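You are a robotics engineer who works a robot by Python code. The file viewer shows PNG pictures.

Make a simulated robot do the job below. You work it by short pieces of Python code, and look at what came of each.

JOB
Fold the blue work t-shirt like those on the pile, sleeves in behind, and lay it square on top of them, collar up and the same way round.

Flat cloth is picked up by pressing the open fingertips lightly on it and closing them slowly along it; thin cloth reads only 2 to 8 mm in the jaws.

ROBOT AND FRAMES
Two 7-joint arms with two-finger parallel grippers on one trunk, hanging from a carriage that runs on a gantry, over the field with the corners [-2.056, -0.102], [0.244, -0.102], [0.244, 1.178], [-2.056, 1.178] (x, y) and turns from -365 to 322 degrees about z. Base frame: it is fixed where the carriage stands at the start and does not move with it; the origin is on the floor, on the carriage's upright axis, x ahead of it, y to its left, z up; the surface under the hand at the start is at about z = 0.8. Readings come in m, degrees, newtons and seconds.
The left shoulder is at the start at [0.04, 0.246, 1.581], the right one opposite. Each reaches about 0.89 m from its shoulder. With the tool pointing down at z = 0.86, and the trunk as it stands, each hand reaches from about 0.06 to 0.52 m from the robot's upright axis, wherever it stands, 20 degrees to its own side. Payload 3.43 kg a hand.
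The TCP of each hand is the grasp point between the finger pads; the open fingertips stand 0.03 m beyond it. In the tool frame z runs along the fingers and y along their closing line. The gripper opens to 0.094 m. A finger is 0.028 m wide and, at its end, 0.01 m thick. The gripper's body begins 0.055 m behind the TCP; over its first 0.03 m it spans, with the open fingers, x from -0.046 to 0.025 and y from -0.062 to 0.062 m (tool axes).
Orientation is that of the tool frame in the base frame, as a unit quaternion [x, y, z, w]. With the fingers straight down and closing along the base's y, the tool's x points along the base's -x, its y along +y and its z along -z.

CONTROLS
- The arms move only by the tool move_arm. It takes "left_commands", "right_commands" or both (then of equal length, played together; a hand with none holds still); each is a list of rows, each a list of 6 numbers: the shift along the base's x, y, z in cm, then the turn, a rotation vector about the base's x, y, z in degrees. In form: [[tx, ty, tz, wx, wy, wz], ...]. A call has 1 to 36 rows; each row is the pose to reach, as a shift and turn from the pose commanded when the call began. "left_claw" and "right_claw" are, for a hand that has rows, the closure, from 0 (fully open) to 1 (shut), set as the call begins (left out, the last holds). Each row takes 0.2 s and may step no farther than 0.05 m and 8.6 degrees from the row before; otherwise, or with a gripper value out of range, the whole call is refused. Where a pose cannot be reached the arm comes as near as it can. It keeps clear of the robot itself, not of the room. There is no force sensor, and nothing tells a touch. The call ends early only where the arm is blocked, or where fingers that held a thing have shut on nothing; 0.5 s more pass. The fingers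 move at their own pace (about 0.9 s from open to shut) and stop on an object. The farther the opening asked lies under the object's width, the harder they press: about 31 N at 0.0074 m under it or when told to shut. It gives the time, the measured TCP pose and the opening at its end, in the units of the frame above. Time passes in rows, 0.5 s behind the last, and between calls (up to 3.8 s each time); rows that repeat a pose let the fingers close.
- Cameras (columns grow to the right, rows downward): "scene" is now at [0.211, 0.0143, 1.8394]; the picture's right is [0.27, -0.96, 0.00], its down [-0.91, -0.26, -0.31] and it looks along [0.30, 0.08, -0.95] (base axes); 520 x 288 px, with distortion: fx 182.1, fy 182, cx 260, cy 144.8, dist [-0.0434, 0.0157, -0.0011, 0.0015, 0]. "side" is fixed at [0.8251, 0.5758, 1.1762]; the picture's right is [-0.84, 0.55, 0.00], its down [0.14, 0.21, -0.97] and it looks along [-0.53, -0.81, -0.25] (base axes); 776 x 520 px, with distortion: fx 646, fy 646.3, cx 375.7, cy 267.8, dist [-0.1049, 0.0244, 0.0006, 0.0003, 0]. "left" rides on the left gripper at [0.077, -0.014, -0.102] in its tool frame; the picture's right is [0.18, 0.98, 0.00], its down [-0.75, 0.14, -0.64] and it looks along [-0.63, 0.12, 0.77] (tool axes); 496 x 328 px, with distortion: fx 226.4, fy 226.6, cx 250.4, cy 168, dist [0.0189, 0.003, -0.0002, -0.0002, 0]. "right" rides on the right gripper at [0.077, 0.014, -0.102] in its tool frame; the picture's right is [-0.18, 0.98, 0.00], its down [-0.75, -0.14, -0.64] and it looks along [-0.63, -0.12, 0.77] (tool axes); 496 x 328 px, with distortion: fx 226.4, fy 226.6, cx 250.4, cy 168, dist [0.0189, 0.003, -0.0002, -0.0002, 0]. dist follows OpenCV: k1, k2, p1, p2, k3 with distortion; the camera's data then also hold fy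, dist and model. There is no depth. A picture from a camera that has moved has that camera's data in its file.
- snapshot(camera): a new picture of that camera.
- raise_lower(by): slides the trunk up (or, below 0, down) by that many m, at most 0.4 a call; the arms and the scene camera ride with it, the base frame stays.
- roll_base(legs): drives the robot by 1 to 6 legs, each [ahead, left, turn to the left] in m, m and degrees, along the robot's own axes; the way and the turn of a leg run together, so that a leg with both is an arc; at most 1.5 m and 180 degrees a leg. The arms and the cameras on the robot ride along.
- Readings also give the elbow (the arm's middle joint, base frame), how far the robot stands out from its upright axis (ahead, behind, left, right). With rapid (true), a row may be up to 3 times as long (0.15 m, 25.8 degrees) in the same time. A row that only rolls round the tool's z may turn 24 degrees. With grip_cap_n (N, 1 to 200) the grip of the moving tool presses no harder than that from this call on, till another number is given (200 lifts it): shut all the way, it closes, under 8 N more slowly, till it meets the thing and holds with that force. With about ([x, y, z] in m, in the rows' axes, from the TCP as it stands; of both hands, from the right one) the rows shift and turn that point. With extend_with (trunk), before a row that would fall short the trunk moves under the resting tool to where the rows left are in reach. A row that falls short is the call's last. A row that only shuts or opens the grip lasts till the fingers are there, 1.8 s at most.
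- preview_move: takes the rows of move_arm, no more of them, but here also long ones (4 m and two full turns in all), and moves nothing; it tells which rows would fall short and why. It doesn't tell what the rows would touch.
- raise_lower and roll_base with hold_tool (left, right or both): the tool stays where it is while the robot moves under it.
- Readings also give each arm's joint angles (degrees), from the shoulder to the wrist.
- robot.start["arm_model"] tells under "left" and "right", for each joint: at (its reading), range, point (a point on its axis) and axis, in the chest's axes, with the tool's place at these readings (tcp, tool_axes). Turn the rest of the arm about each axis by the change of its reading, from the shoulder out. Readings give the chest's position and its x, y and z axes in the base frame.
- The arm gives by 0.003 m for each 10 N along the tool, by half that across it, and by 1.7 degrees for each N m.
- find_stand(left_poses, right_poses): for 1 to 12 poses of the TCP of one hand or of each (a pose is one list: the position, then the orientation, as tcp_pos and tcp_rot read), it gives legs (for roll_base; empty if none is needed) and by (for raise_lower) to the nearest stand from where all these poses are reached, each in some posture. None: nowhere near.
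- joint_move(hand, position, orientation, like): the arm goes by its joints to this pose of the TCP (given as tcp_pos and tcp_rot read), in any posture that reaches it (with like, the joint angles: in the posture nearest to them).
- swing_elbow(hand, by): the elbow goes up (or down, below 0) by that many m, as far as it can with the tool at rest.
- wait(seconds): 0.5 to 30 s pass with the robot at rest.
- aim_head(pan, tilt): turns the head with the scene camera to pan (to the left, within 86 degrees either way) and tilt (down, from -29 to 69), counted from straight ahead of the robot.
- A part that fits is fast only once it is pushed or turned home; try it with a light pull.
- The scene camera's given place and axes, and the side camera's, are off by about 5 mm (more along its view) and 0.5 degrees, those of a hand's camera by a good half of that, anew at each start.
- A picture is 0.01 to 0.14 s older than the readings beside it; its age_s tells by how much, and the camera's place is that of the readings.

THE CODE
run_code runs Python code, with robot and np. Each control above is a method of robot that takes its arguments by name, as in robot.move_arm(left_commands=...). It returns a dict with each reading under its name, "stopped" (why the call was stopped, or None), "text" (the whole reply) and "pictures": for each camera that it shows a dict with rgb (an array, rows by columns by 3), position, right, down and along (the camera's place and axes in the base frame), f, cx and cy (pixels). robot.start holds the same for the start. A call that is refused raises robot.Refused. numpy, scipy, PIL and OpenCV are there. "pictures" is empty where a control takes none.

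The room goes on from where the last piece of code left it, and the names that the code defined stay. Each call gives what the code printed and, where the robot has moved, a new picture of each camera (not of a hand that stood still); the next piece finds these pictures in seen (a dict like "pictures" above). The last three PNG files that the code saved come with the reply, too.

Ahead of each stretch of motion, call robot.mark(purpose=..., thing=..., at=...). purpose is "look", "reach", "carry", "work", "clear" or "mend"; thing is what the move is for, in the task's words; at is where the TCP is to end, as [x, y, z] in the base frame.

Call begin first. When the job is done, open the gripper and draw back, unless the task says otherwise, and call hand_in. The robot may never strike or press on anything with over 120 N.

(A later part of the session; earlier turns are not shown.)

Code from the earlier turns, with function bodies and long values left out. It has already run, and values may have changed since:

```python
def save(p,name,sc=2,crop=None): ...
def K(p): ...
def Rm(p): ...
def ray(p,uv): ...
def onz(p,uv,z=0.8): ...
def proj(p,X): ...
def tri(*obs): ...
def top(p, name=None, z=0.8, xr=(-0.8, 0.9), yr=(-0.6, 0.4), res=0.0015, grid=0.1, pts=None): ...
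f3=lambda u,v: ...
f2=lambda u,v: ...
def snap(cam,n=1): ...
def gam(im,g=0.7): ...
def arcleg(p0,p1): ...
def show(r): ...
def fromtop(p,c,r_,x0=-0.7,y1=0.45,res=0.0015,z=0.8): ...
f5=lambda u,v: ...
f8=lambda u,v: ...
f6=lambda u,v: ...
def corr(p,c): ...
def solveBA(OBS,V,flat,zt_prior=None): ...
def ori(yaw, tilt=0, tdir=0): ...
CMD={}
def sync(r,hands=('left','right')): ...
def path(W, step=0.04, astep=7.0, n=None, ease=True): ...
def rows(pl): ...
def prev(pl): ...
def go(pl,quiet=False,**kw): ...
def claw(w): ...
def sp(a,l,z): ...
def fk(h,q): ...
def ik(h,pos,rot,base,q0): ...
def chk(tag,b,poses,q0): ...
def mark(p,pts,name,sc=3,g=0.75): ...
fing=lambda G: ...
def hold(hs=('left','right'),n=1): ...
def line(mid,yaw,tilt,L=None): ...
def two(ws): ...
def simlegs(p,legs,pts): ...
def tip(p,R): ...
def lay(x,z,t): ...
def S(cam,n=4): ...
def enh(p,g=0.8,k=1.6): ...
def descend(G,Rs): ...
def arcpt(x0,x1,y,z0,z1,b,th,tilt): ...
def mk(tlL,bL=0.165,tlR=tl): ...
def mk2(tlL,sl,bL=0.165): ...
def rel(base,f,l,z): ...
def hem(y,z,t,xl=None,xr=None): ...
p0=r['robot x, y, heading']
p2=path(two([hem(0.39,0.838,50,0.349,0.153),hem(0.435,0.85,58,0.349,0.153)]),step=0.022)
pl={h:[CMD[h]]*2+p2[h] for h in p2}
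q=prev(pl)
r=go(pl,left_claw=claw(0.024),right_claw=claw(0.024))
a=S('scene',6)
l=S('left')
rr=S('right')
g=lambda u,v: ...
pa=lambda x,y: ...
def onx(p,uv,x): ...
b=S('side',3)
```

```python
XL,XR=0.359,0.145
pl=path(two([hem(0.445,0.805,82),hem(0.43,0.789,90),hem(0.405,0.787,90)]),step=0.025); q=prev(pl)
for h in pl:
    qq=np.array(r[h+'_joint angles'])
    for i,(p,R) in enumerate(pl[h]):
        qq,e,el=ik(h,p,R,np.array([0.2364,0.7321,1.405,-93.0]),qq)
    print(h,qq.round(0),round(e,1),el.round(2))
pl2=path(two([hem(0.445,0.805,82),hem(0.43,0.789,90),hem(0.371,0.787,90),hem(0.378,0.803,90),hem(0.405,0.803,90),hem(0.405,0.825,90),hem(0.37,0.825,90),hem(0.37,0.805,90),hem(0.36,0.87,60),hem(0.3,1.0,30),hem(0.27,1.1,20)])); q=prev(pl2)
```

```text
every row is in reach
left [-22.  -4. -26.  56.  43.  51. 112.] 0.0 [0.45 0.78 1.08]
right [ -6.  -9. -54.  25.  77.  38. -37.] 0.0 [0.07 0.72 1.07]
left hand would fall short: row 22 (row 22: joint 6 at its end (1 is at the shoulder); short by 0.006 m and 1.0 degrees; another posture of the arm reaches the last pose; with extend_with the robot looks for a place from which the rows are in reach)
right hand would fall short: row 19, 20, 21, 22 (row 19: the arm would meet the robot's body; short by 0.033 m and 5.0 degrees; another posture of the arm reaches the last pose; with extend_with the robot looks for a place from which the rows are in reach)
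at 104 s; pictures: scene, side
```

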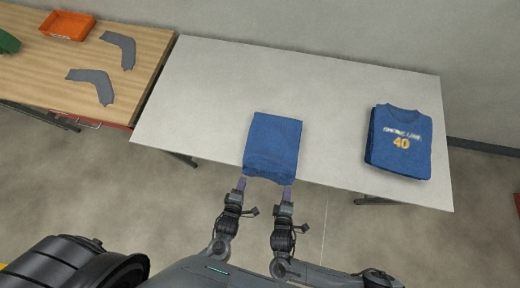

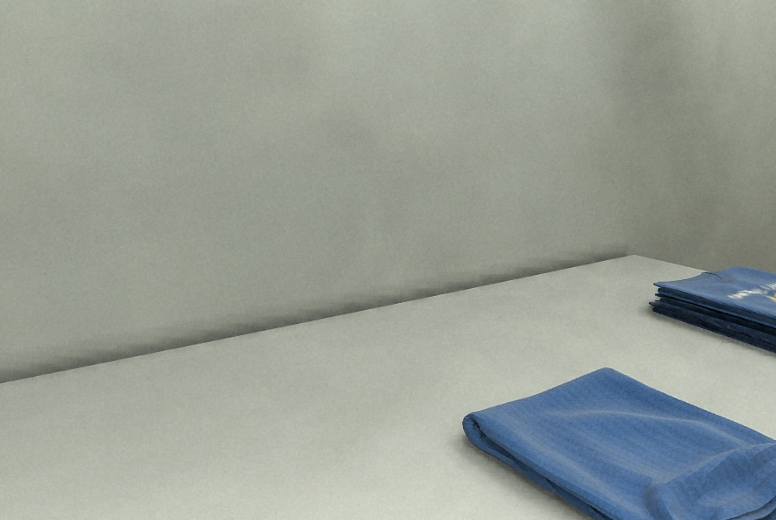

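```python
robot.mark(purpose="reach",thing="folded blue work t-shirt, collar end",at=[XL,0.401,0.79])
pl=path(two([hem(0.447,0.81,80),hem(0.435,0.789,90),hem(0.412,0.787,90)]),step=0.025); q=prev(pl); assert 'every row is in reach' in q['text']
r=go(pl,left_claw=0,right_claw=0)
l2=S('left'); r2=S('right'); a=S('scene',5)
save(enh(l2),'b.png',2.5); save(enh(r2),'c.png',2.5)
top(enh(a),'a.png',z=0.80,xr=(0.05,0.45),yr=(0.25,0.5),res=0.0004,grid=0.02)
```

```text
every row is in reach
left pos [0.3596, 0.4421, 0.7875] err mm [0.6 0.1 0.5] rot err [-0.  -0.1 -0.1] w 0.094 q [-22.7, -3.6, -26.4, 55.8, 43.5, 51.1, 112.1] elb [0.45, 0.785, 1.083]
right pos [0.1456, 0.4425, 0.7868] err mm [ 0.6  0.5 -0.2] rot err [-0.  -0.2  0.1] w 0.094 q [-16.8, -5.6, -36.7, 47.4, 51.1, 49.4, -63.2] elb [0.044, 0.775, 1.077]
t 107.0 chest [0.2364, 0.7323, 1.4053] | , tilt: [15.7, 71.9]
at 107 s; pictures: scene, right, left, side, b.png, c.png, a.png
```

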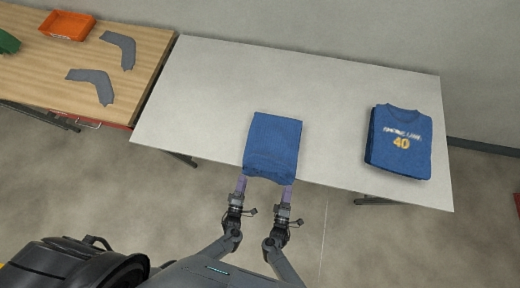

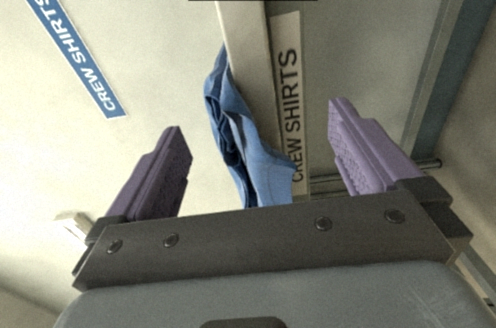

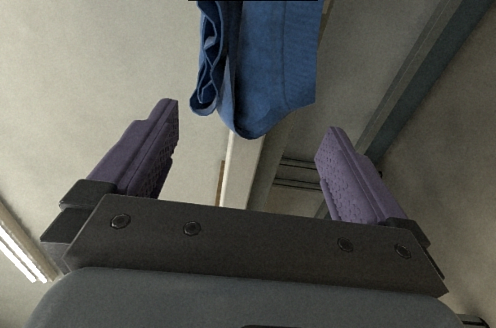

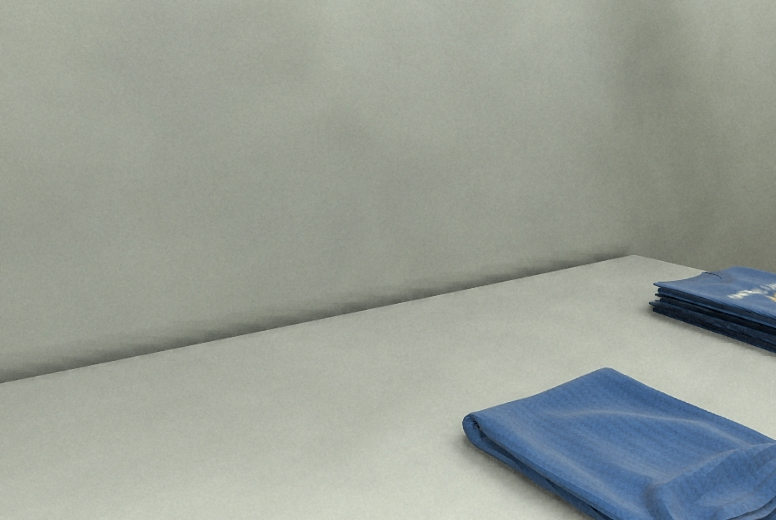

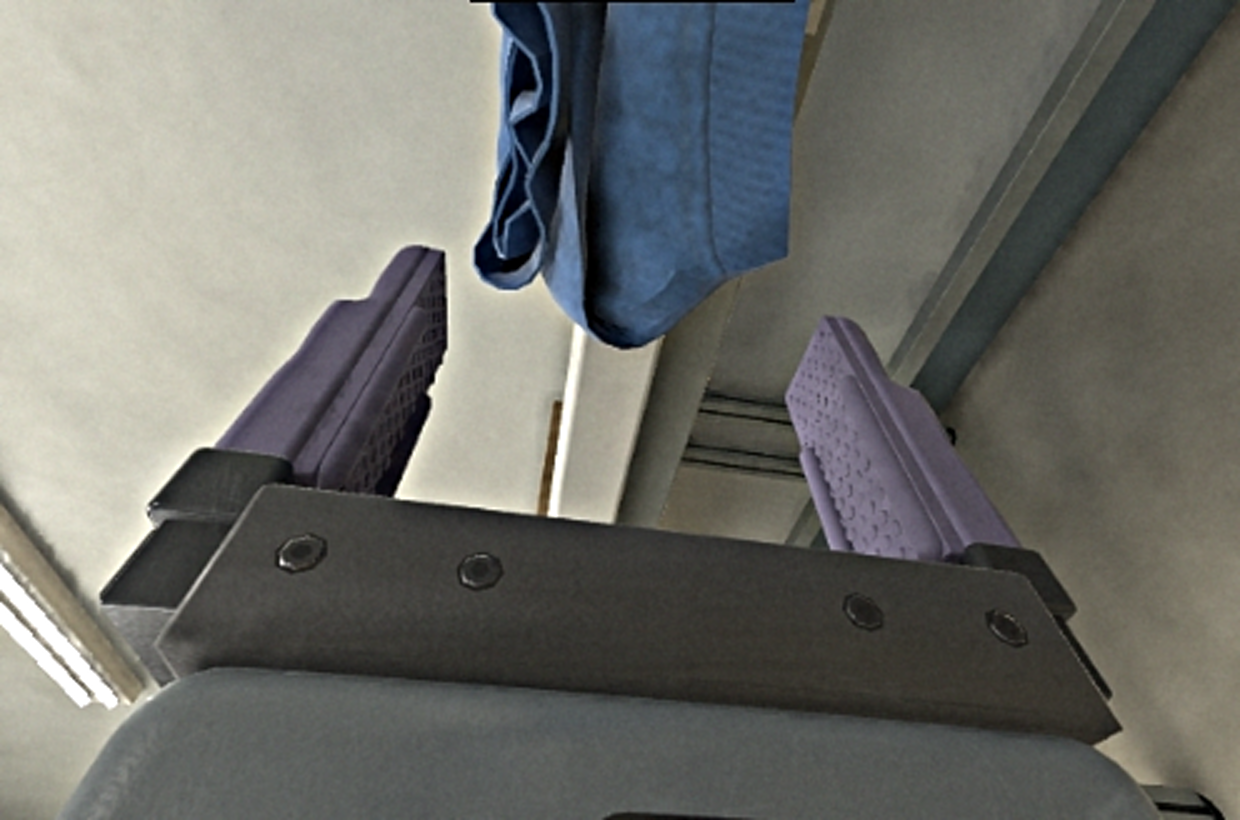

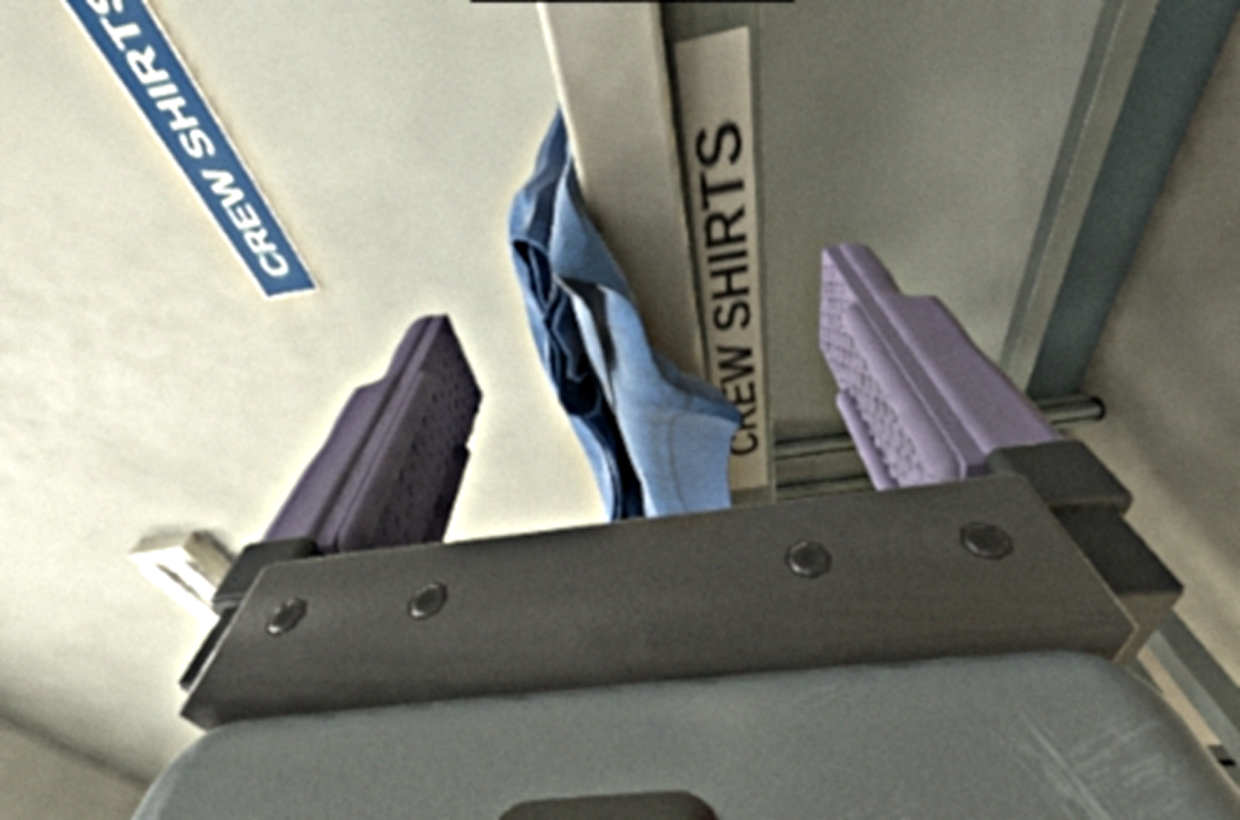

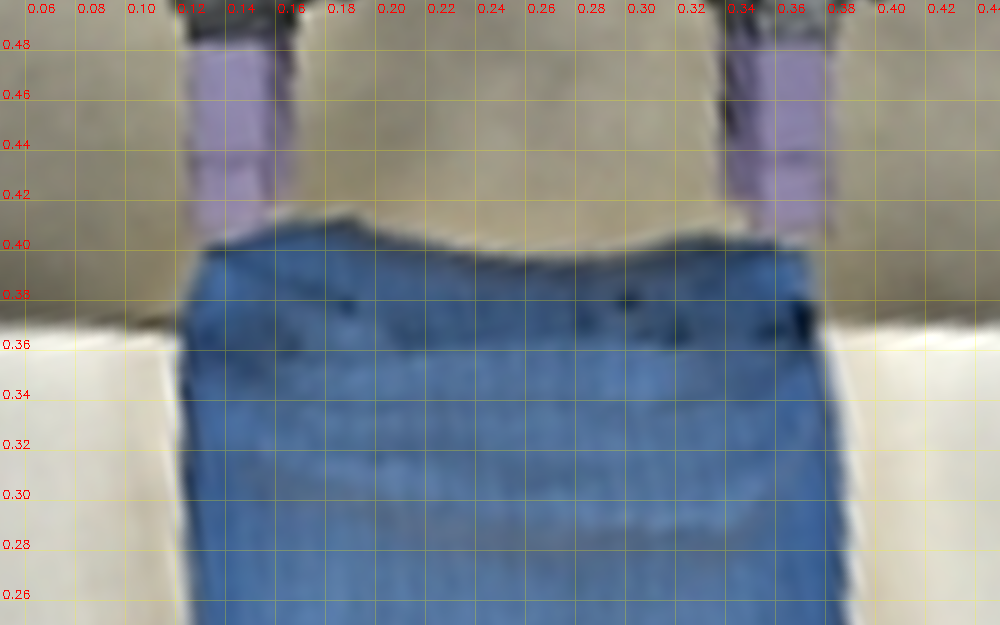

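```python
print('neck L',tri((l,g(812,212)),(l2,g(787,257))))
print('collar base L',tri((l,g(775,237)),(l2,g(725,275))))
print('sh L',tri((l,g(688,303)),(l2,g(600,340))))
print('hem L',tri((l,g(590,265)),(l2,g(497,257))))
print('neck R',tri((rr,g(805,283)),(r2,g(742,414))))
print('hem R',tri((rr,g(585,175)),(r2,g(515,240))))
print('sh R',tri((rr,g(688,172)),(r2,g(555,280))),tri((rr,g(722,175)),(r2,g(632,305))))
def edge_yz(*obs):
    A=[];B=[]
    for p,uv in obs:
        d=ray(p,uv); o=p['position']; n=np.array([-d[2],d[1]]); n/=np.linalg.norm(n); A.append(n);B.append(n@o[1:])
    return np.linalg.lstsq(np.array(A),np.array(B),rcond=None)[0]
print('bottom edge R',edge_yz((rr,g(707,20)),(r2,g(663,30))),'L',edge_yz((l,g(640,490)),(l2,g(622,490))))
print('top edge R',edge_yz((rr,g(630,20)),(r2,g(545,30))),'L',edge_yz((l,g(590,490)),(l2,g(556,490))))
```

```text
neck L (array([0.3355, 0.4003, 0.7485]), [0.0006, 0.0006])
collar base L (array([0.3443, 0.3993, 0.7629]), [0.0001, 0.0001])
sh L (array([0.3717, 0.3954, 0.7931]), [0.0014, 0.0014])
hem L (array([0.361 , 0.3764, 0.8278]), [0.0003, 0.0003])
neck R (array([0.1885, 0.4061, 0.7604]), [0.0006, 0.0006])
hem R (array([0.1341, 0.3673, 0.8241]), [0.0003, 0.0003])
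sh R (array([0.1331, 0.4038, 0.8068]), [0.0004, 0.0004]) (array([0.1435, 0.3988, 0.7887]), [0.0035, 0.0035])
bottom edge R [0.3694 0.7693] L [0.376  0.7713]
top edge R [0.3697 0.7987] L [0.3658 0.7991]
at 107 s; pictures: none, as the robot has not moved
```

```python
XL,XR=0.358,0.147
robot.mark(purpose="reach",thing="folded blue work t-shirt, shoulder corners",at=[XL,0.403,0.79])
r=go(two([hem(0.398,0.7885,90),hem(0.382,0.790,90),hem(0.3735,0.790,90)]))
robot.mark(purpose="work",thing="folded blue work t-shirt, draw it over the table's edge",at=[XL,0.44,0.803])
ws=[hem(y,z,90) for y,z in [(0.3735,0.794),(0.3735,0.799),(0.375,0.8025),(0.378,0.8025),(0.381,0.8025),(0.381,0.8025),(0.381,0.8025)]]
r=go(two(ws),left_claw=1,right_claw=1,grip_cap_n=12)
l3=S('left',2); r3=S('right',2); save(enh(l3),'a.png',2.5)
assert min(r['left_grip_width'],r['right_grip_width'])>0.002
r=go(two([hem(y,0.803,90) for y in (0.387,0.397,0.406,0.411)]))
l3=S('left'); r3=S('right'); save(enh(l3),'b.png',2.5); save(enh(r3),'c.png',2.5)
```

```text
left pos [0.359, 0.4031, 0.7902] err mm [ 1.  -0.4  0.2] rot err [-0.  -0.1 -0.1] w 0.094 q [-19.1, -3.3, -26.3, 55.8, 41.5, 47.7, 110.7] elb [0.451, 0.765, 1.077]
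right pos [0.148, 0.4031, 0.7901] err mm [ 1.  -0.4  0.1] rot err [-0.  -0.2  0.1] w 0.094 q [-12.8, -5.9, -37.0, 46.7, 49.3, 46.2, -64.3] elb [0.045, 0.752, 1.073]
t 108.1 chest [0.2365, 0.7322, 1.4053] | , tilt: [15.7, 71.9]
left pos [0.3587, 0.4112, 0.8024] err mm [ 0.7  0.2 -0.1] rot err [ 0.2 -0.1 -0.1] w 0.062 q [-21.9, -1.6, -28.0, 61.3, 41.9, 45.2, 109.5] elb [0.461, 0.781, 1.081]
right pos [0.1479, 0.411, 0.8026] err mm [ 0.9 -0.   0.1] rot err [0.2 0.1 0.1] w 0.062 q [-15.4, -3.2, -40.0, 53.1, 50.5, 42.6, -65.6] elb [0.031, 0.7691, 1.074]
t 110.0 chest [0.2364, 0.7323, 1.4053] | , tilt: [15.7, 71.9]
left pos [0.3587, 0.4414, 0.8029] err mm [ 0.7  0.4 -0.1] rot err [-0.2 -0.2 -0.2] w 0.0039 q [-24.5, -1.5, -29.4, 61.1, 45.1, 47.6, 111.5] elb [0.4619, 0.796, 1.087]
right pos [0.1474, 0.4411, 0.8025] err mm [ 0.4  0.1 -0.5] rot err [-0.1  0.   0.2] w 0.0039 q [-18.5, -2.9, -40.1, 54.0, 52.0, 45.1, -64.9] elb [0.03, 0.788, 1.078]
t 112.8 chest [0.2366, 0.7323, 1.4057] | , tilt: [15.7, 71.9]
at 113 s; pictures: scene, right, left, side, a.png, b.png, c.png
```

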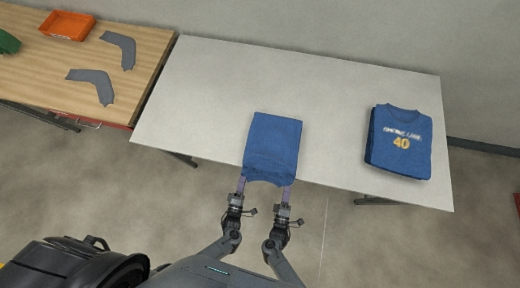

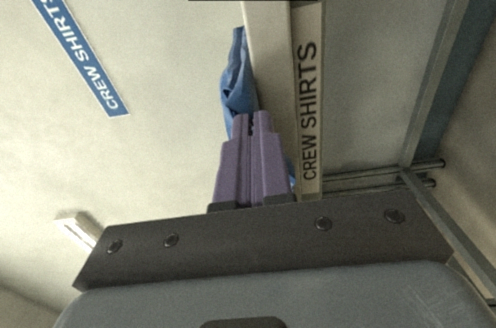

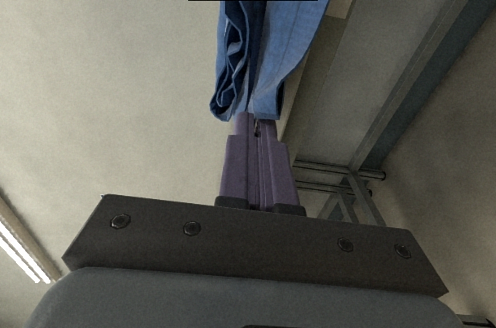

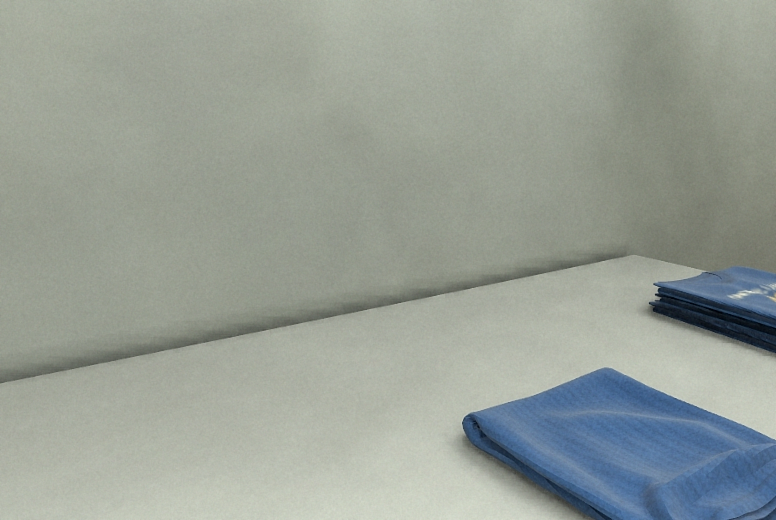

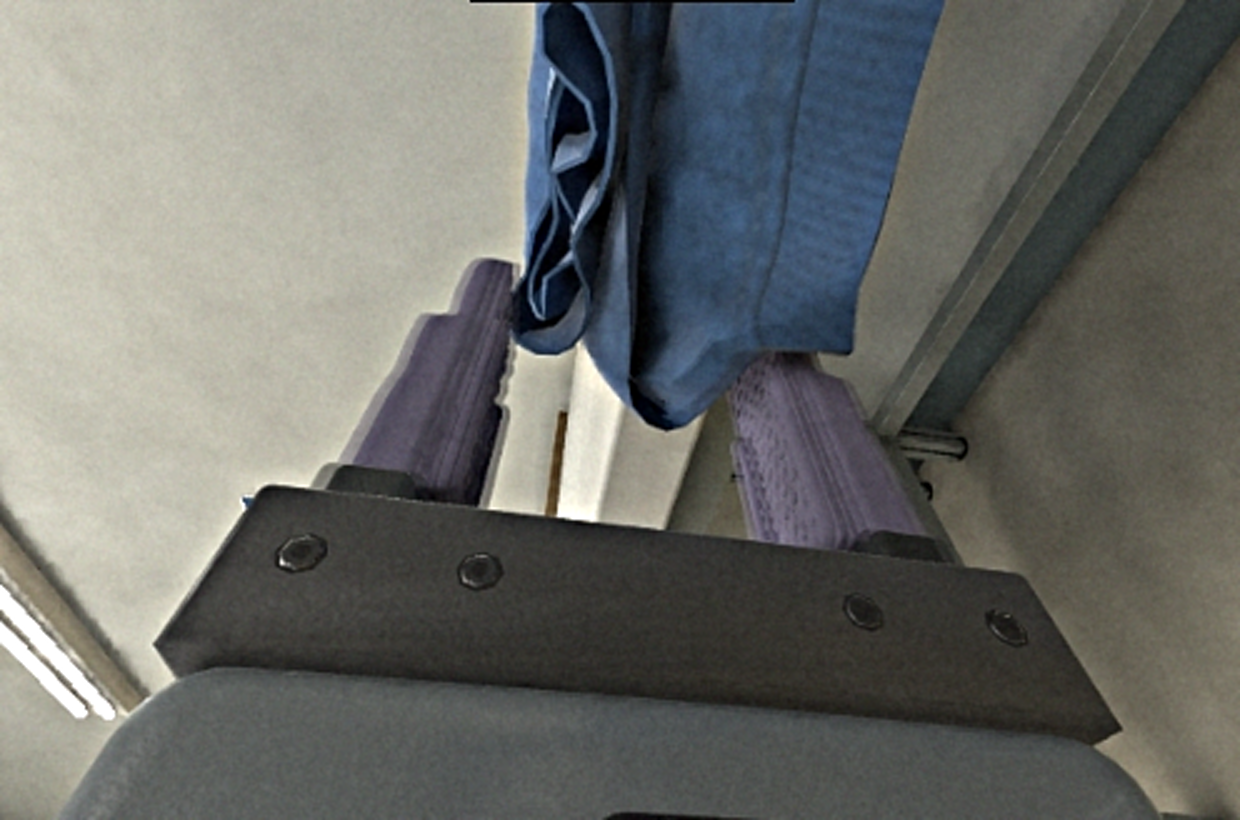

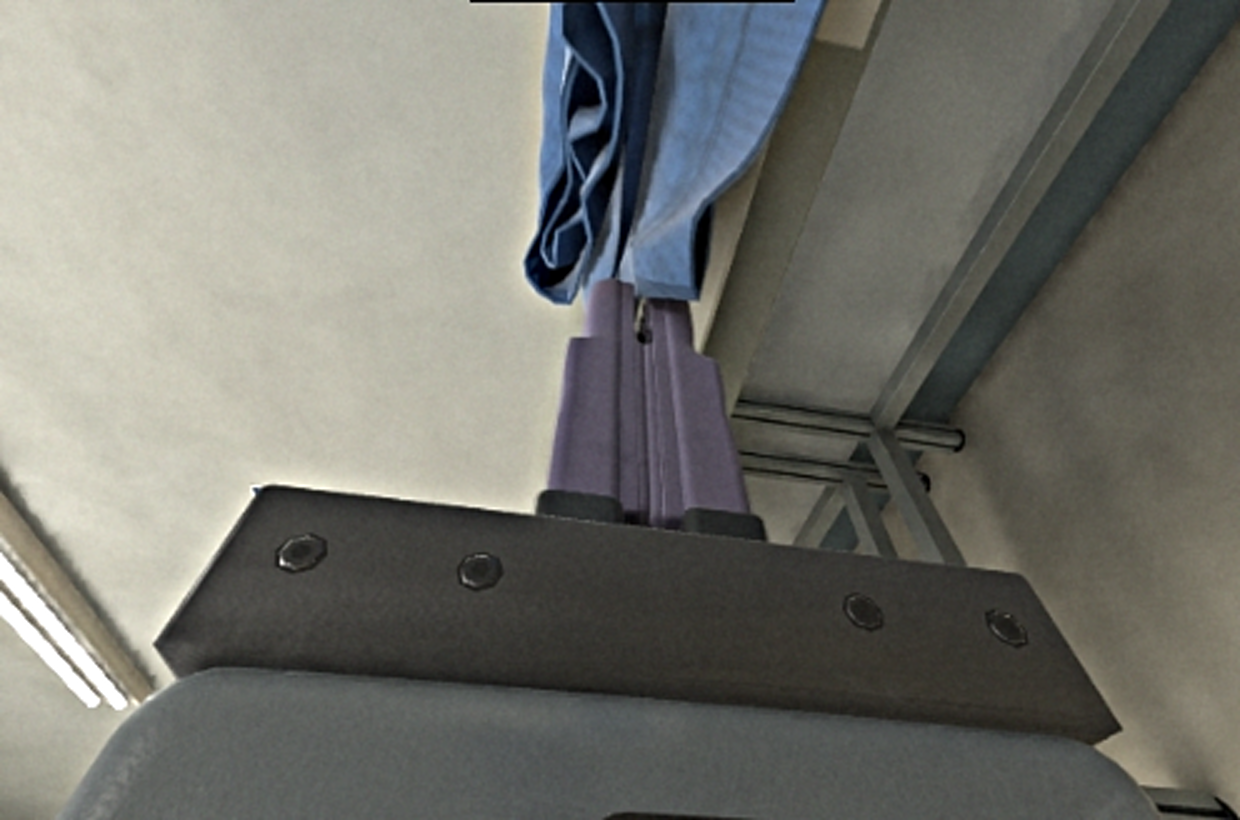

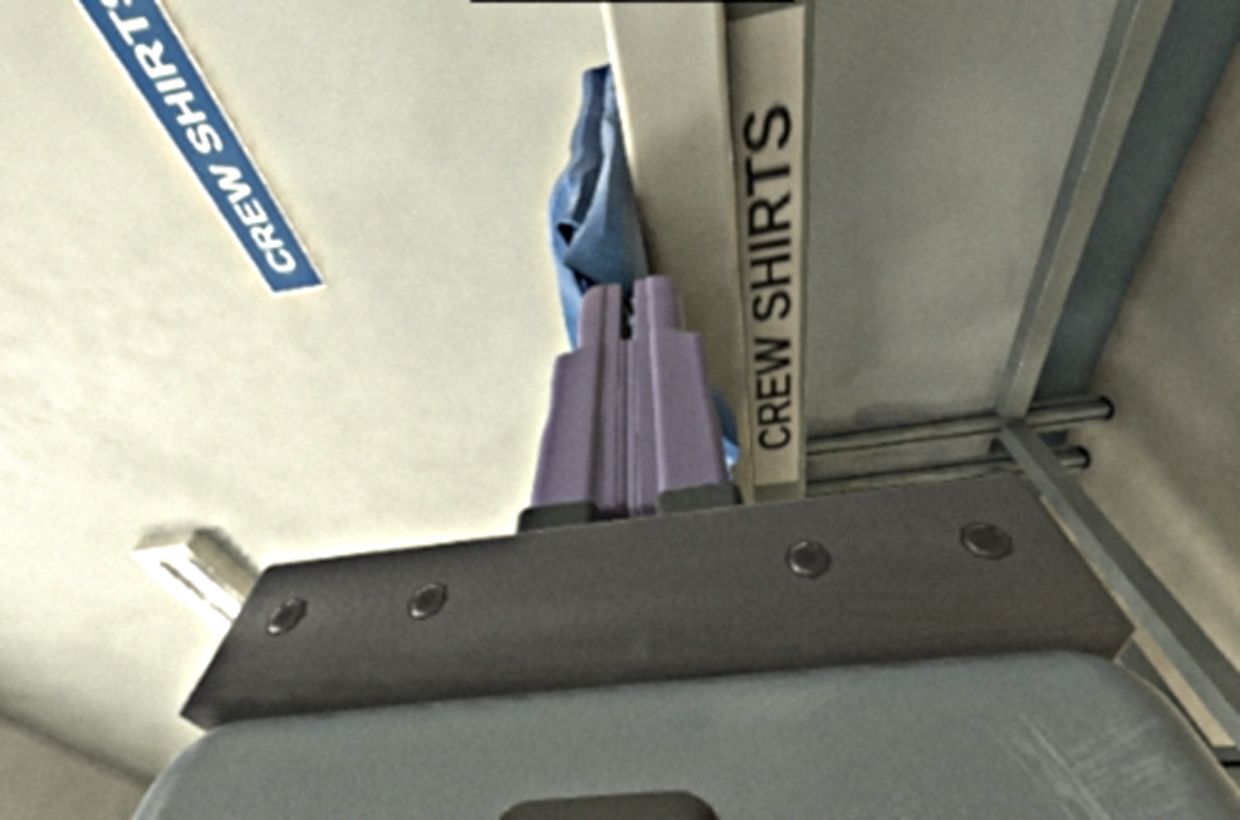

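```python
a=S('scene',6); l3=S('left'); r3=S('right')
top(enh(a),'a.png',z=0.805,xr=(0.05,0.45),yr=(0.0,0.5),res=0.0005,grid=0.02)
save(gam(l3['rgb'],0.6),'b.png',8,(190,40,330,170)); save(gam(r3['rgb'],0.6),'c.png',7,(190,40,330,210))
```

```text
at 113 s; pictures: a.png, b.png, c.png
```

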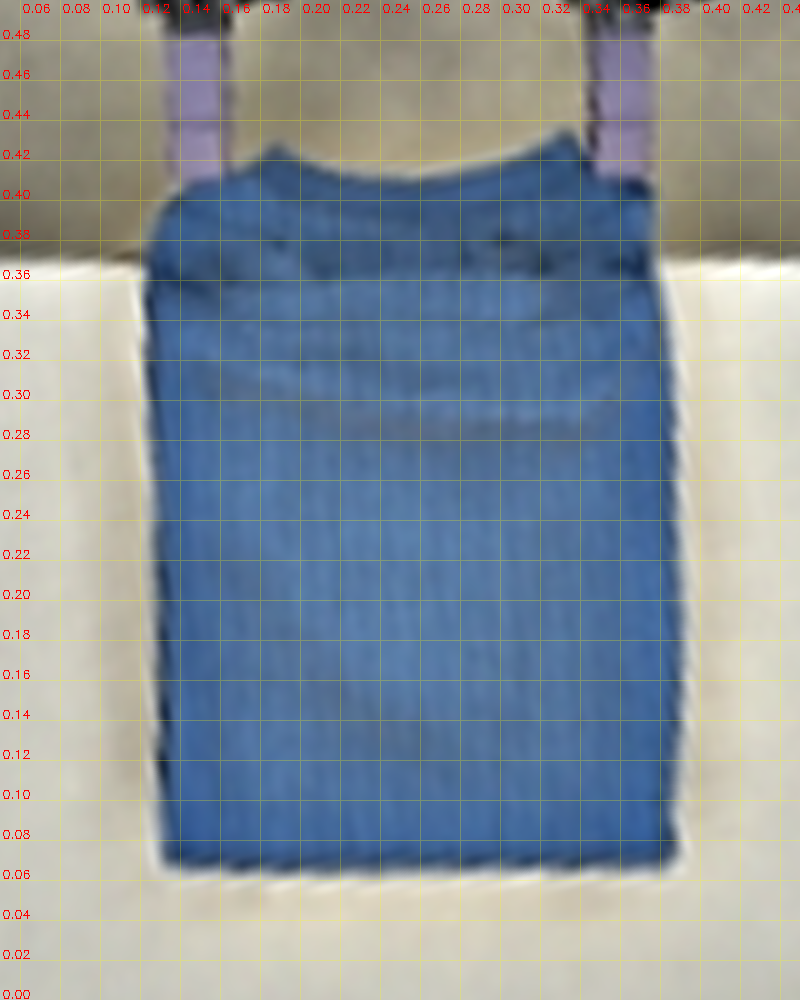

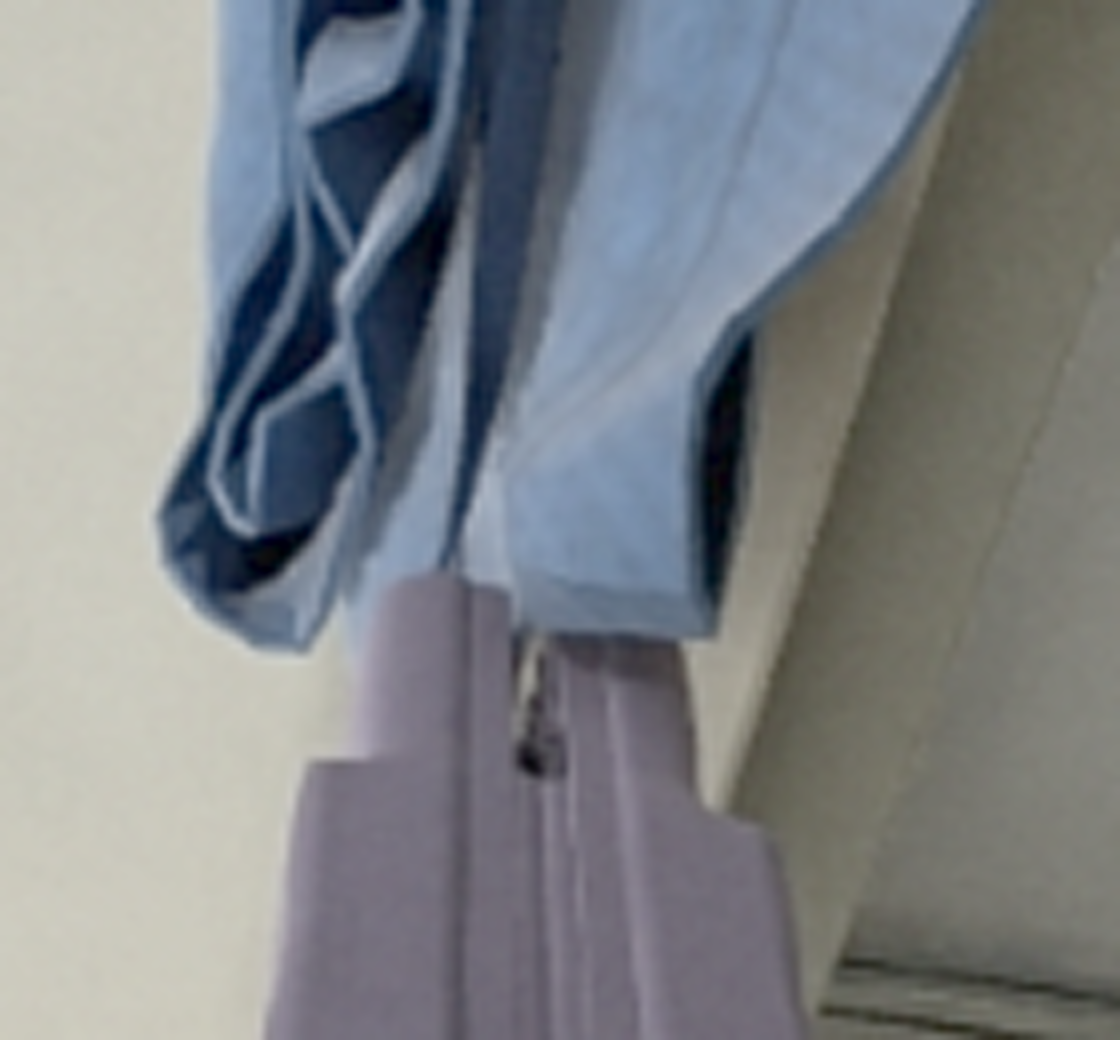

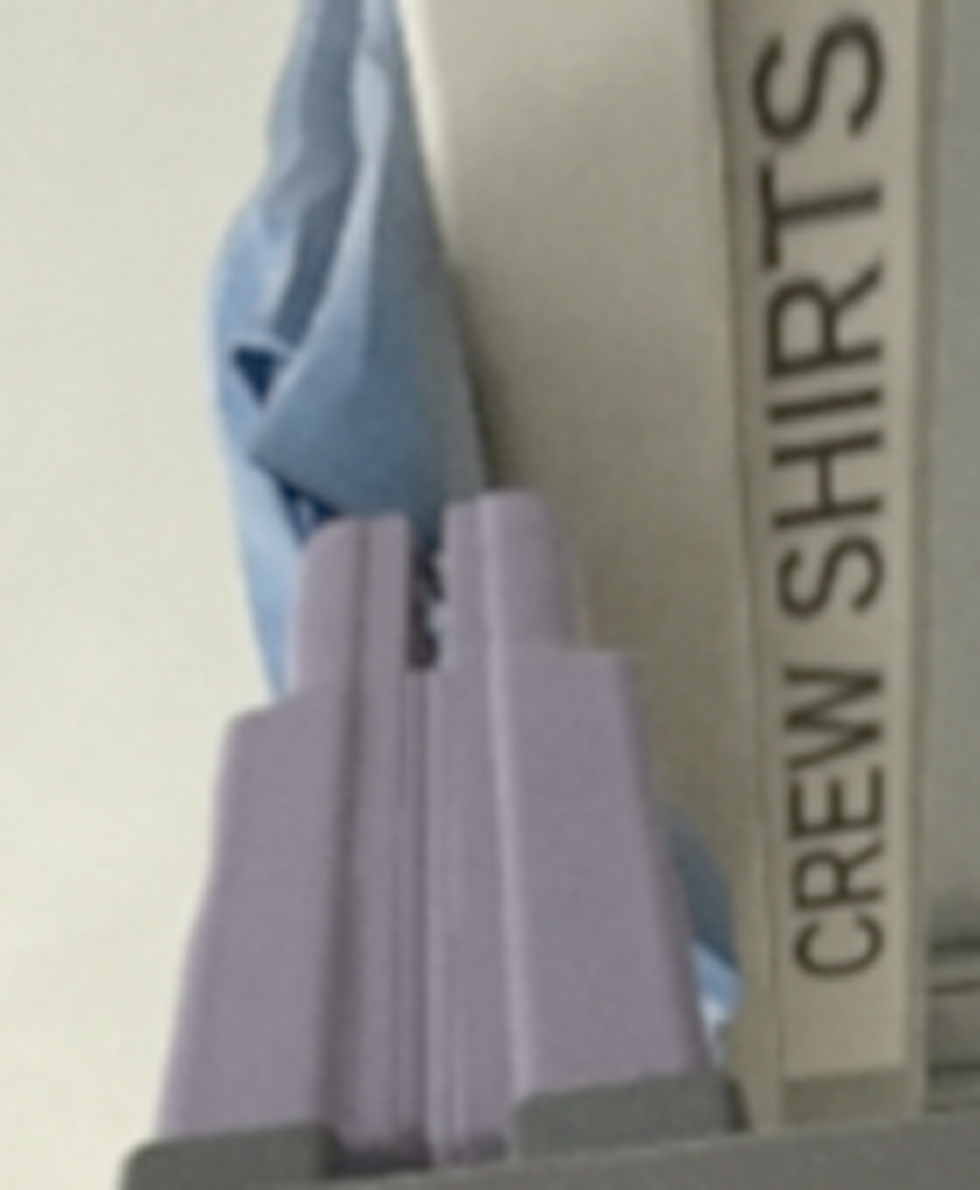

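```python
robot.mark(purpose="mend",thing="folded blue work t-shirt, take the shoulder corners deeper",at=[XL,0.403,0.818])
ws=[hem(y,z,90) for y,z in [(0.409,0.811),(0.402,0.818),(0.392,0.818),(0.381,0.818),(0.3735,0.818)]]
r=go(two(ws),left_claw=claw(0.04),right_claw=claw(0.04),grip_cap_n=200)
a=S('scene',5); l3=S('left'); r3=S('right')
top(enh(a),'a.png',z=0.805,xr=(0.05,0.45),yr=(0.0,0.5),res=0.0005,grid=0.02)
save(gam(l3['rgb'],0.7),'b.png',5,(140,0,380,210)); save(gam(r3['rgb'],0.7),'c.png',5,(140,0,380,210))
```

```text
left pos [0.3584, 0.4039, 0.8182] err mm [0.4 0.4 0.2] rot err [-0.2  0.2 -0.2] w 0.0402 q [-22.5, 0.3, -30.3, 65.7, 43.1, 42.0, 109.5] elb [0.472, 0.785, 1.082]
right pos [0.1478, 0.4037, 0.8179] err mm [ 0.8  0.2 -0.1] rot err [-0.1  0.   0.2] w 0.0398 q [-16.1, -1.0, -42.1, 58.5, 50.5, 39.0, -67.1] elb [0.019, 0.775, 1.074]
t 114.7 chest [0.2364, 0.7323, 1.4057] | , tilt: [15.7, 71.9]
at 115 s; pictures: scene, right, left, side, a.png, b.png, c.png
```

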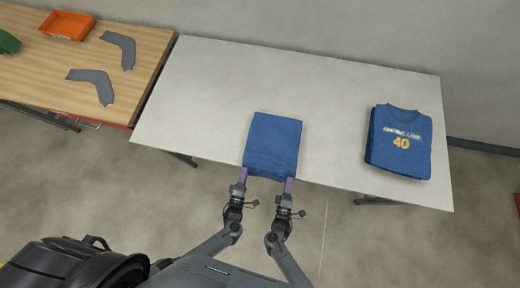

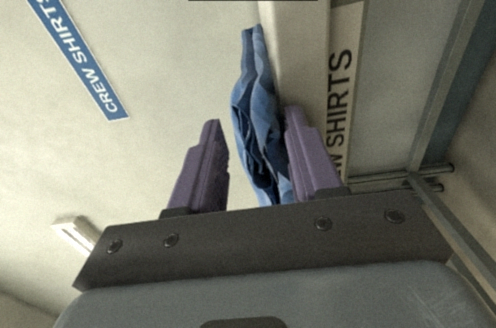

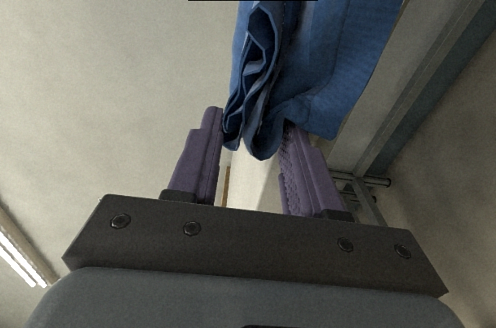

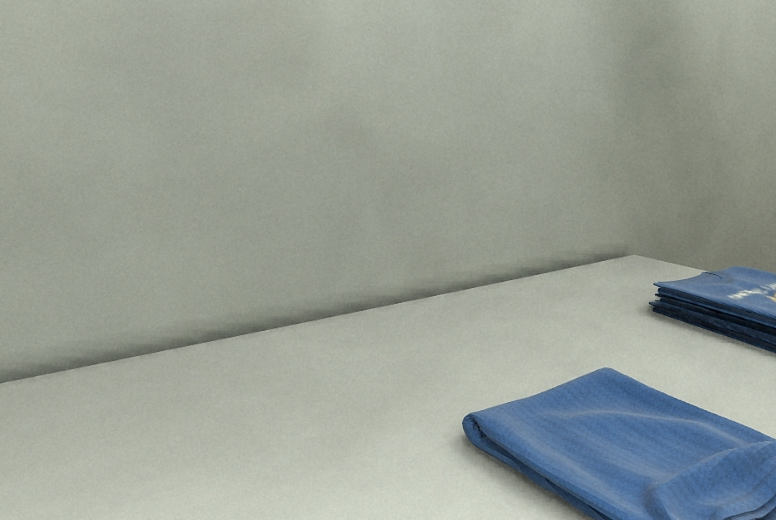

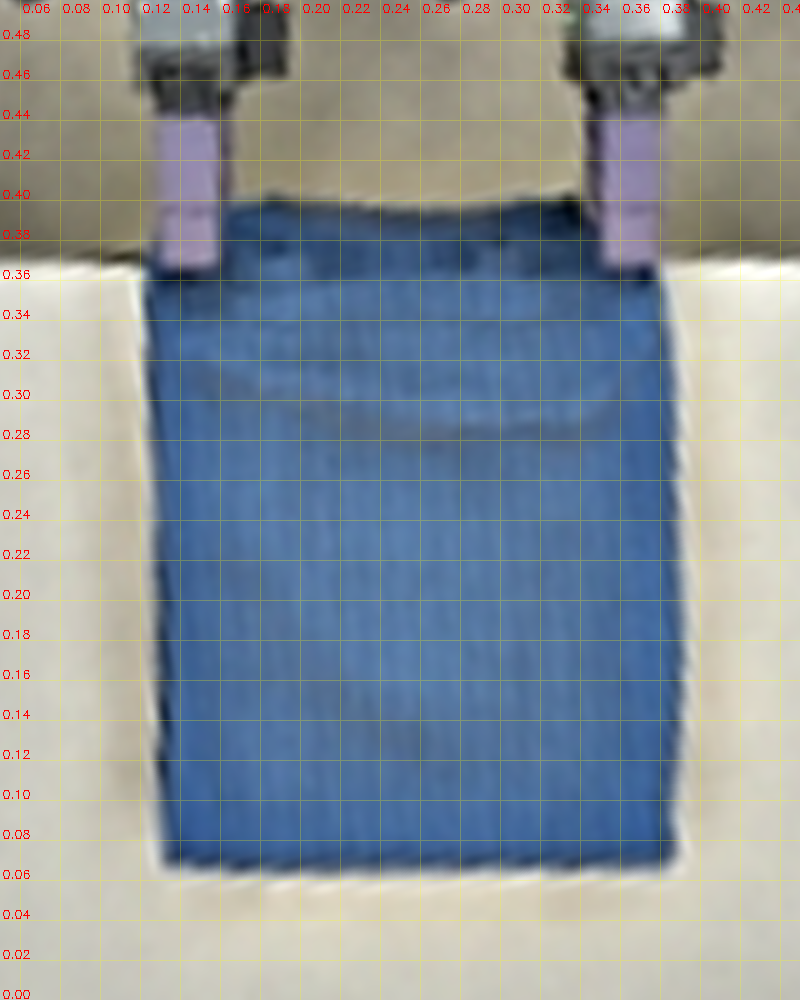

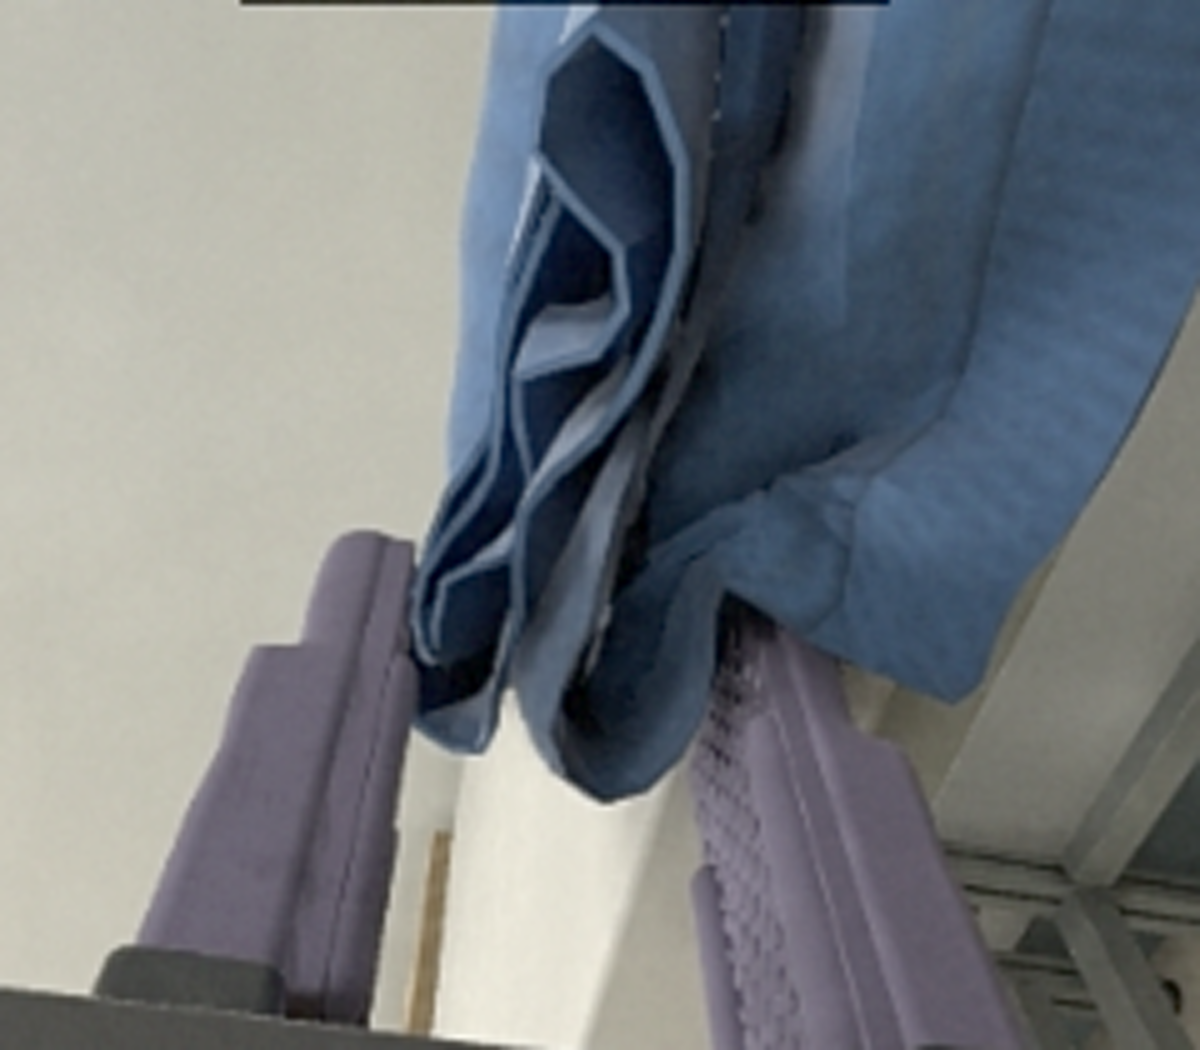

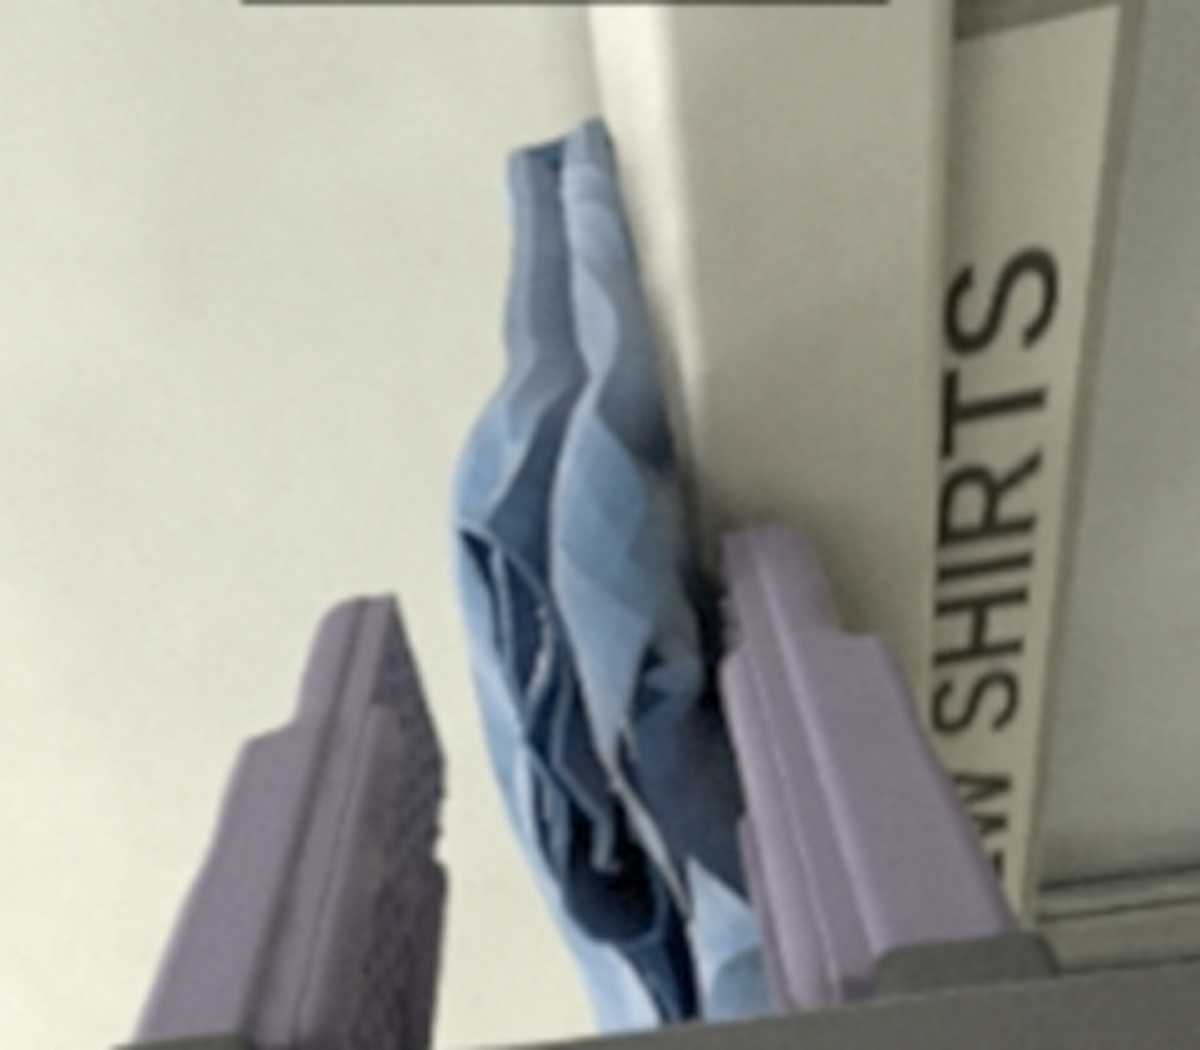

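```python
h5=lambda u,v:((u+.5)/5-.5+140,(v+.5)/5-.5)
def ony(p,uv,y): d=ray(p,uv); return p['position']+d*(y-p['position'][1])/d[1]
for nm,uv in [('corner',(605,800)),('loop low',(700,690)),('at finger',(722,595)),('neck',(955,700)),('hem corner',(480,750)),('hem in',(432,660))]:
    print('L',nm,[onx(l3,h5(*uv),x)[1:] for x in (0.335,0.35,0.362,0.374)],onz(l3,h5(*uv),0.80))
for nm,uv in [('corner',(618,770)),('low',(690,680)),('hem corner',(462,530)),('edge',(690,900))]:
    print('R',nm,[onx(r3,h5(*uv),x)[1:] for x in (0.125,0.135,0.15,0.165)],onz(r3,h5(*uv),0.80))
a=S('scene',10); save(enh(a),'a.png',14,(228,150,312,200))
```

```text
L corner [array([0.4325, 0.8183]), array([0.4124, 0.8143]), array([0.3964, 0.8111]), array([0.3803, 0.808 ])] [0.4041 0.34   0.8   ]
L loop low [array([0.4129, 0.8083]), array([0.3874, 0.8016]), array([0.3671, 0.7963]), array([0.3467, 0.7909])] [0.3536 0.3813 0.8   ]
L at finger [array([0.3921, 0.8037]), array([0.3609, 0.7958]), array([0.336 , 0.7894]), array([0.311, 0.783])] [0.342  0.3775 0.8   ]
L neck [array([0.4067, 0.7807]), array([0.3795, 0.7664]), array([0.3577, 0.755 ]), array([0.336 , 0.7436])] [0.3148 0.4433 0.8   ]
L hem corner [array([0.4283, 0.8287]), array([0.407 , 0.8277]), array([0.39  , 0.8268]), array([0.373 , 0.8259])] [ 0.7357 -0.1391  0.8   ]
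L hem in [array([0.4154, 0.8338]), array([0.3907, 0.8341]), array([0.3708, 0.8344]), array([0.351 , 0.8347])] [-1.2193  2.9825  0.8   ]
R corner [array([0.4332, 0.811 ]), array([0.4196, 0.812 ]), array([0.3993, 0.8134]), array([0.3789, 0.8149])] [0.0107 0.5882 0.8   ]
R low [array([0.4218, 0.8043]), array([0.4061, 0.804 ]), array([0.3826, 0.8036]), array([0.3591, 0.8031])] [0.2712 0.1924 0.8   ]
R hem corner [array([0.3831, 0.8271]), array([0.3601, 0.8311]), array([0.3256, 0.8371]), array([0.2912, 0.8431])] [0.0569 0.5394 0.8   ]
R edge [array([0.4491, 0.8067]), array([0.4385, 0.8069]), array([0.4226, 0.8071]), array([0.4068, 0.8073])] [-0.3095  0.9089  0.8   ]
at 115 s; pictures: a.png
```

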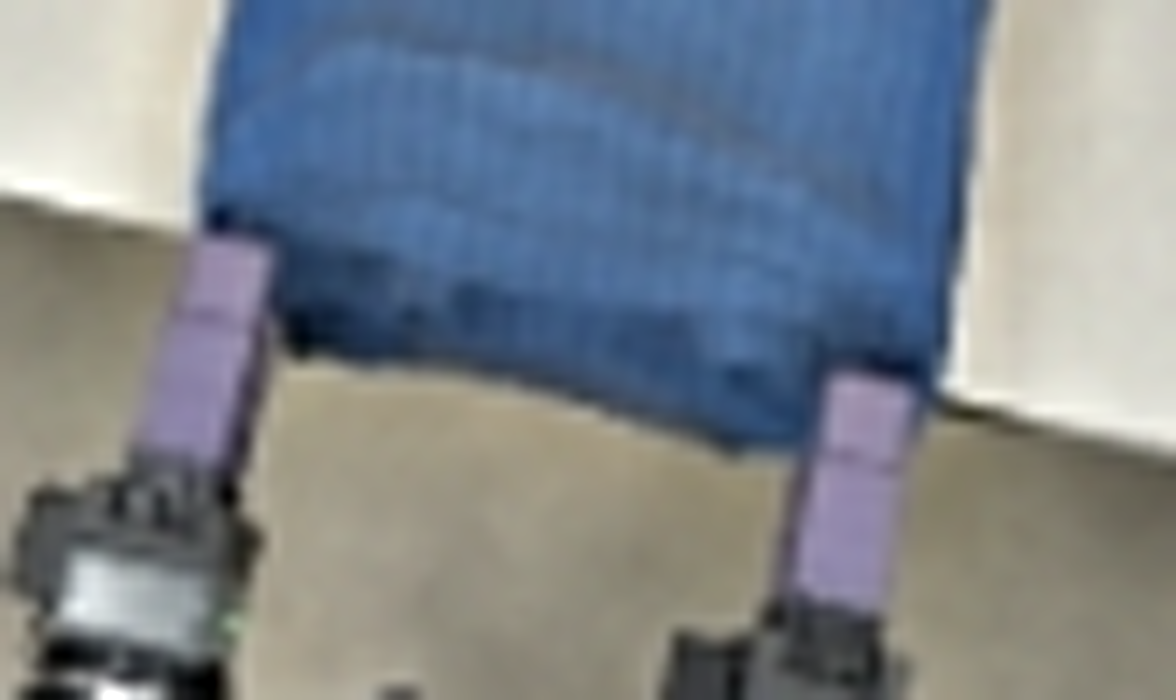

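```python
robot.mark(purpose="mend",thing="folded blue work t-shirt, draw the shoulders straight",at=[XL,0.45,0.805])
r=go(two([hem(y,z,90) for y,z in [(0.3745,0.812),(0.376,0.807),(0.377,0.806),(0.377,0.806)]]),left_claw=1,right_claw=1)
a=S('scene',5); l3=S('left'); r3=S('right')
save(enh(a),'a.png',12,(228,140,312,205))
save(gam(l3['rgb'],0.7),'b.png',5,(140,0,380,210)); save(gam(r3['rgb'],0.7),'c.png',5,(140,0,380,210))
```

```text
left pos [0.3588, 0.4063, 0.8063] err mm [ 0.8 -0.7  0.3] rot err [-0.3  0.2 -0.2] w 0.0055 q [-21.4, -1.2, -28.8, 61.5, 42.8, 44.7, 110.4] elb [0.463, 0.778, 1.081]
right pos [0.1471, 0.4069, 0.806] err mm [ 0.1 -0.1  0. ] rot err [-0.2  0.   0.2] w 0.0043 q [-15.2, -2.8, -40.2, 53.9, 50.3, 42.1, -65.7] elb [0.029, 0.769, 1.074]
t 115.9 chest [0.2364, 0.7322, 1.4057] | , tilt: [15.7, 71.9]
at 116 s; pictures: scene, right, left, side, a.png, b.png, c.png
```

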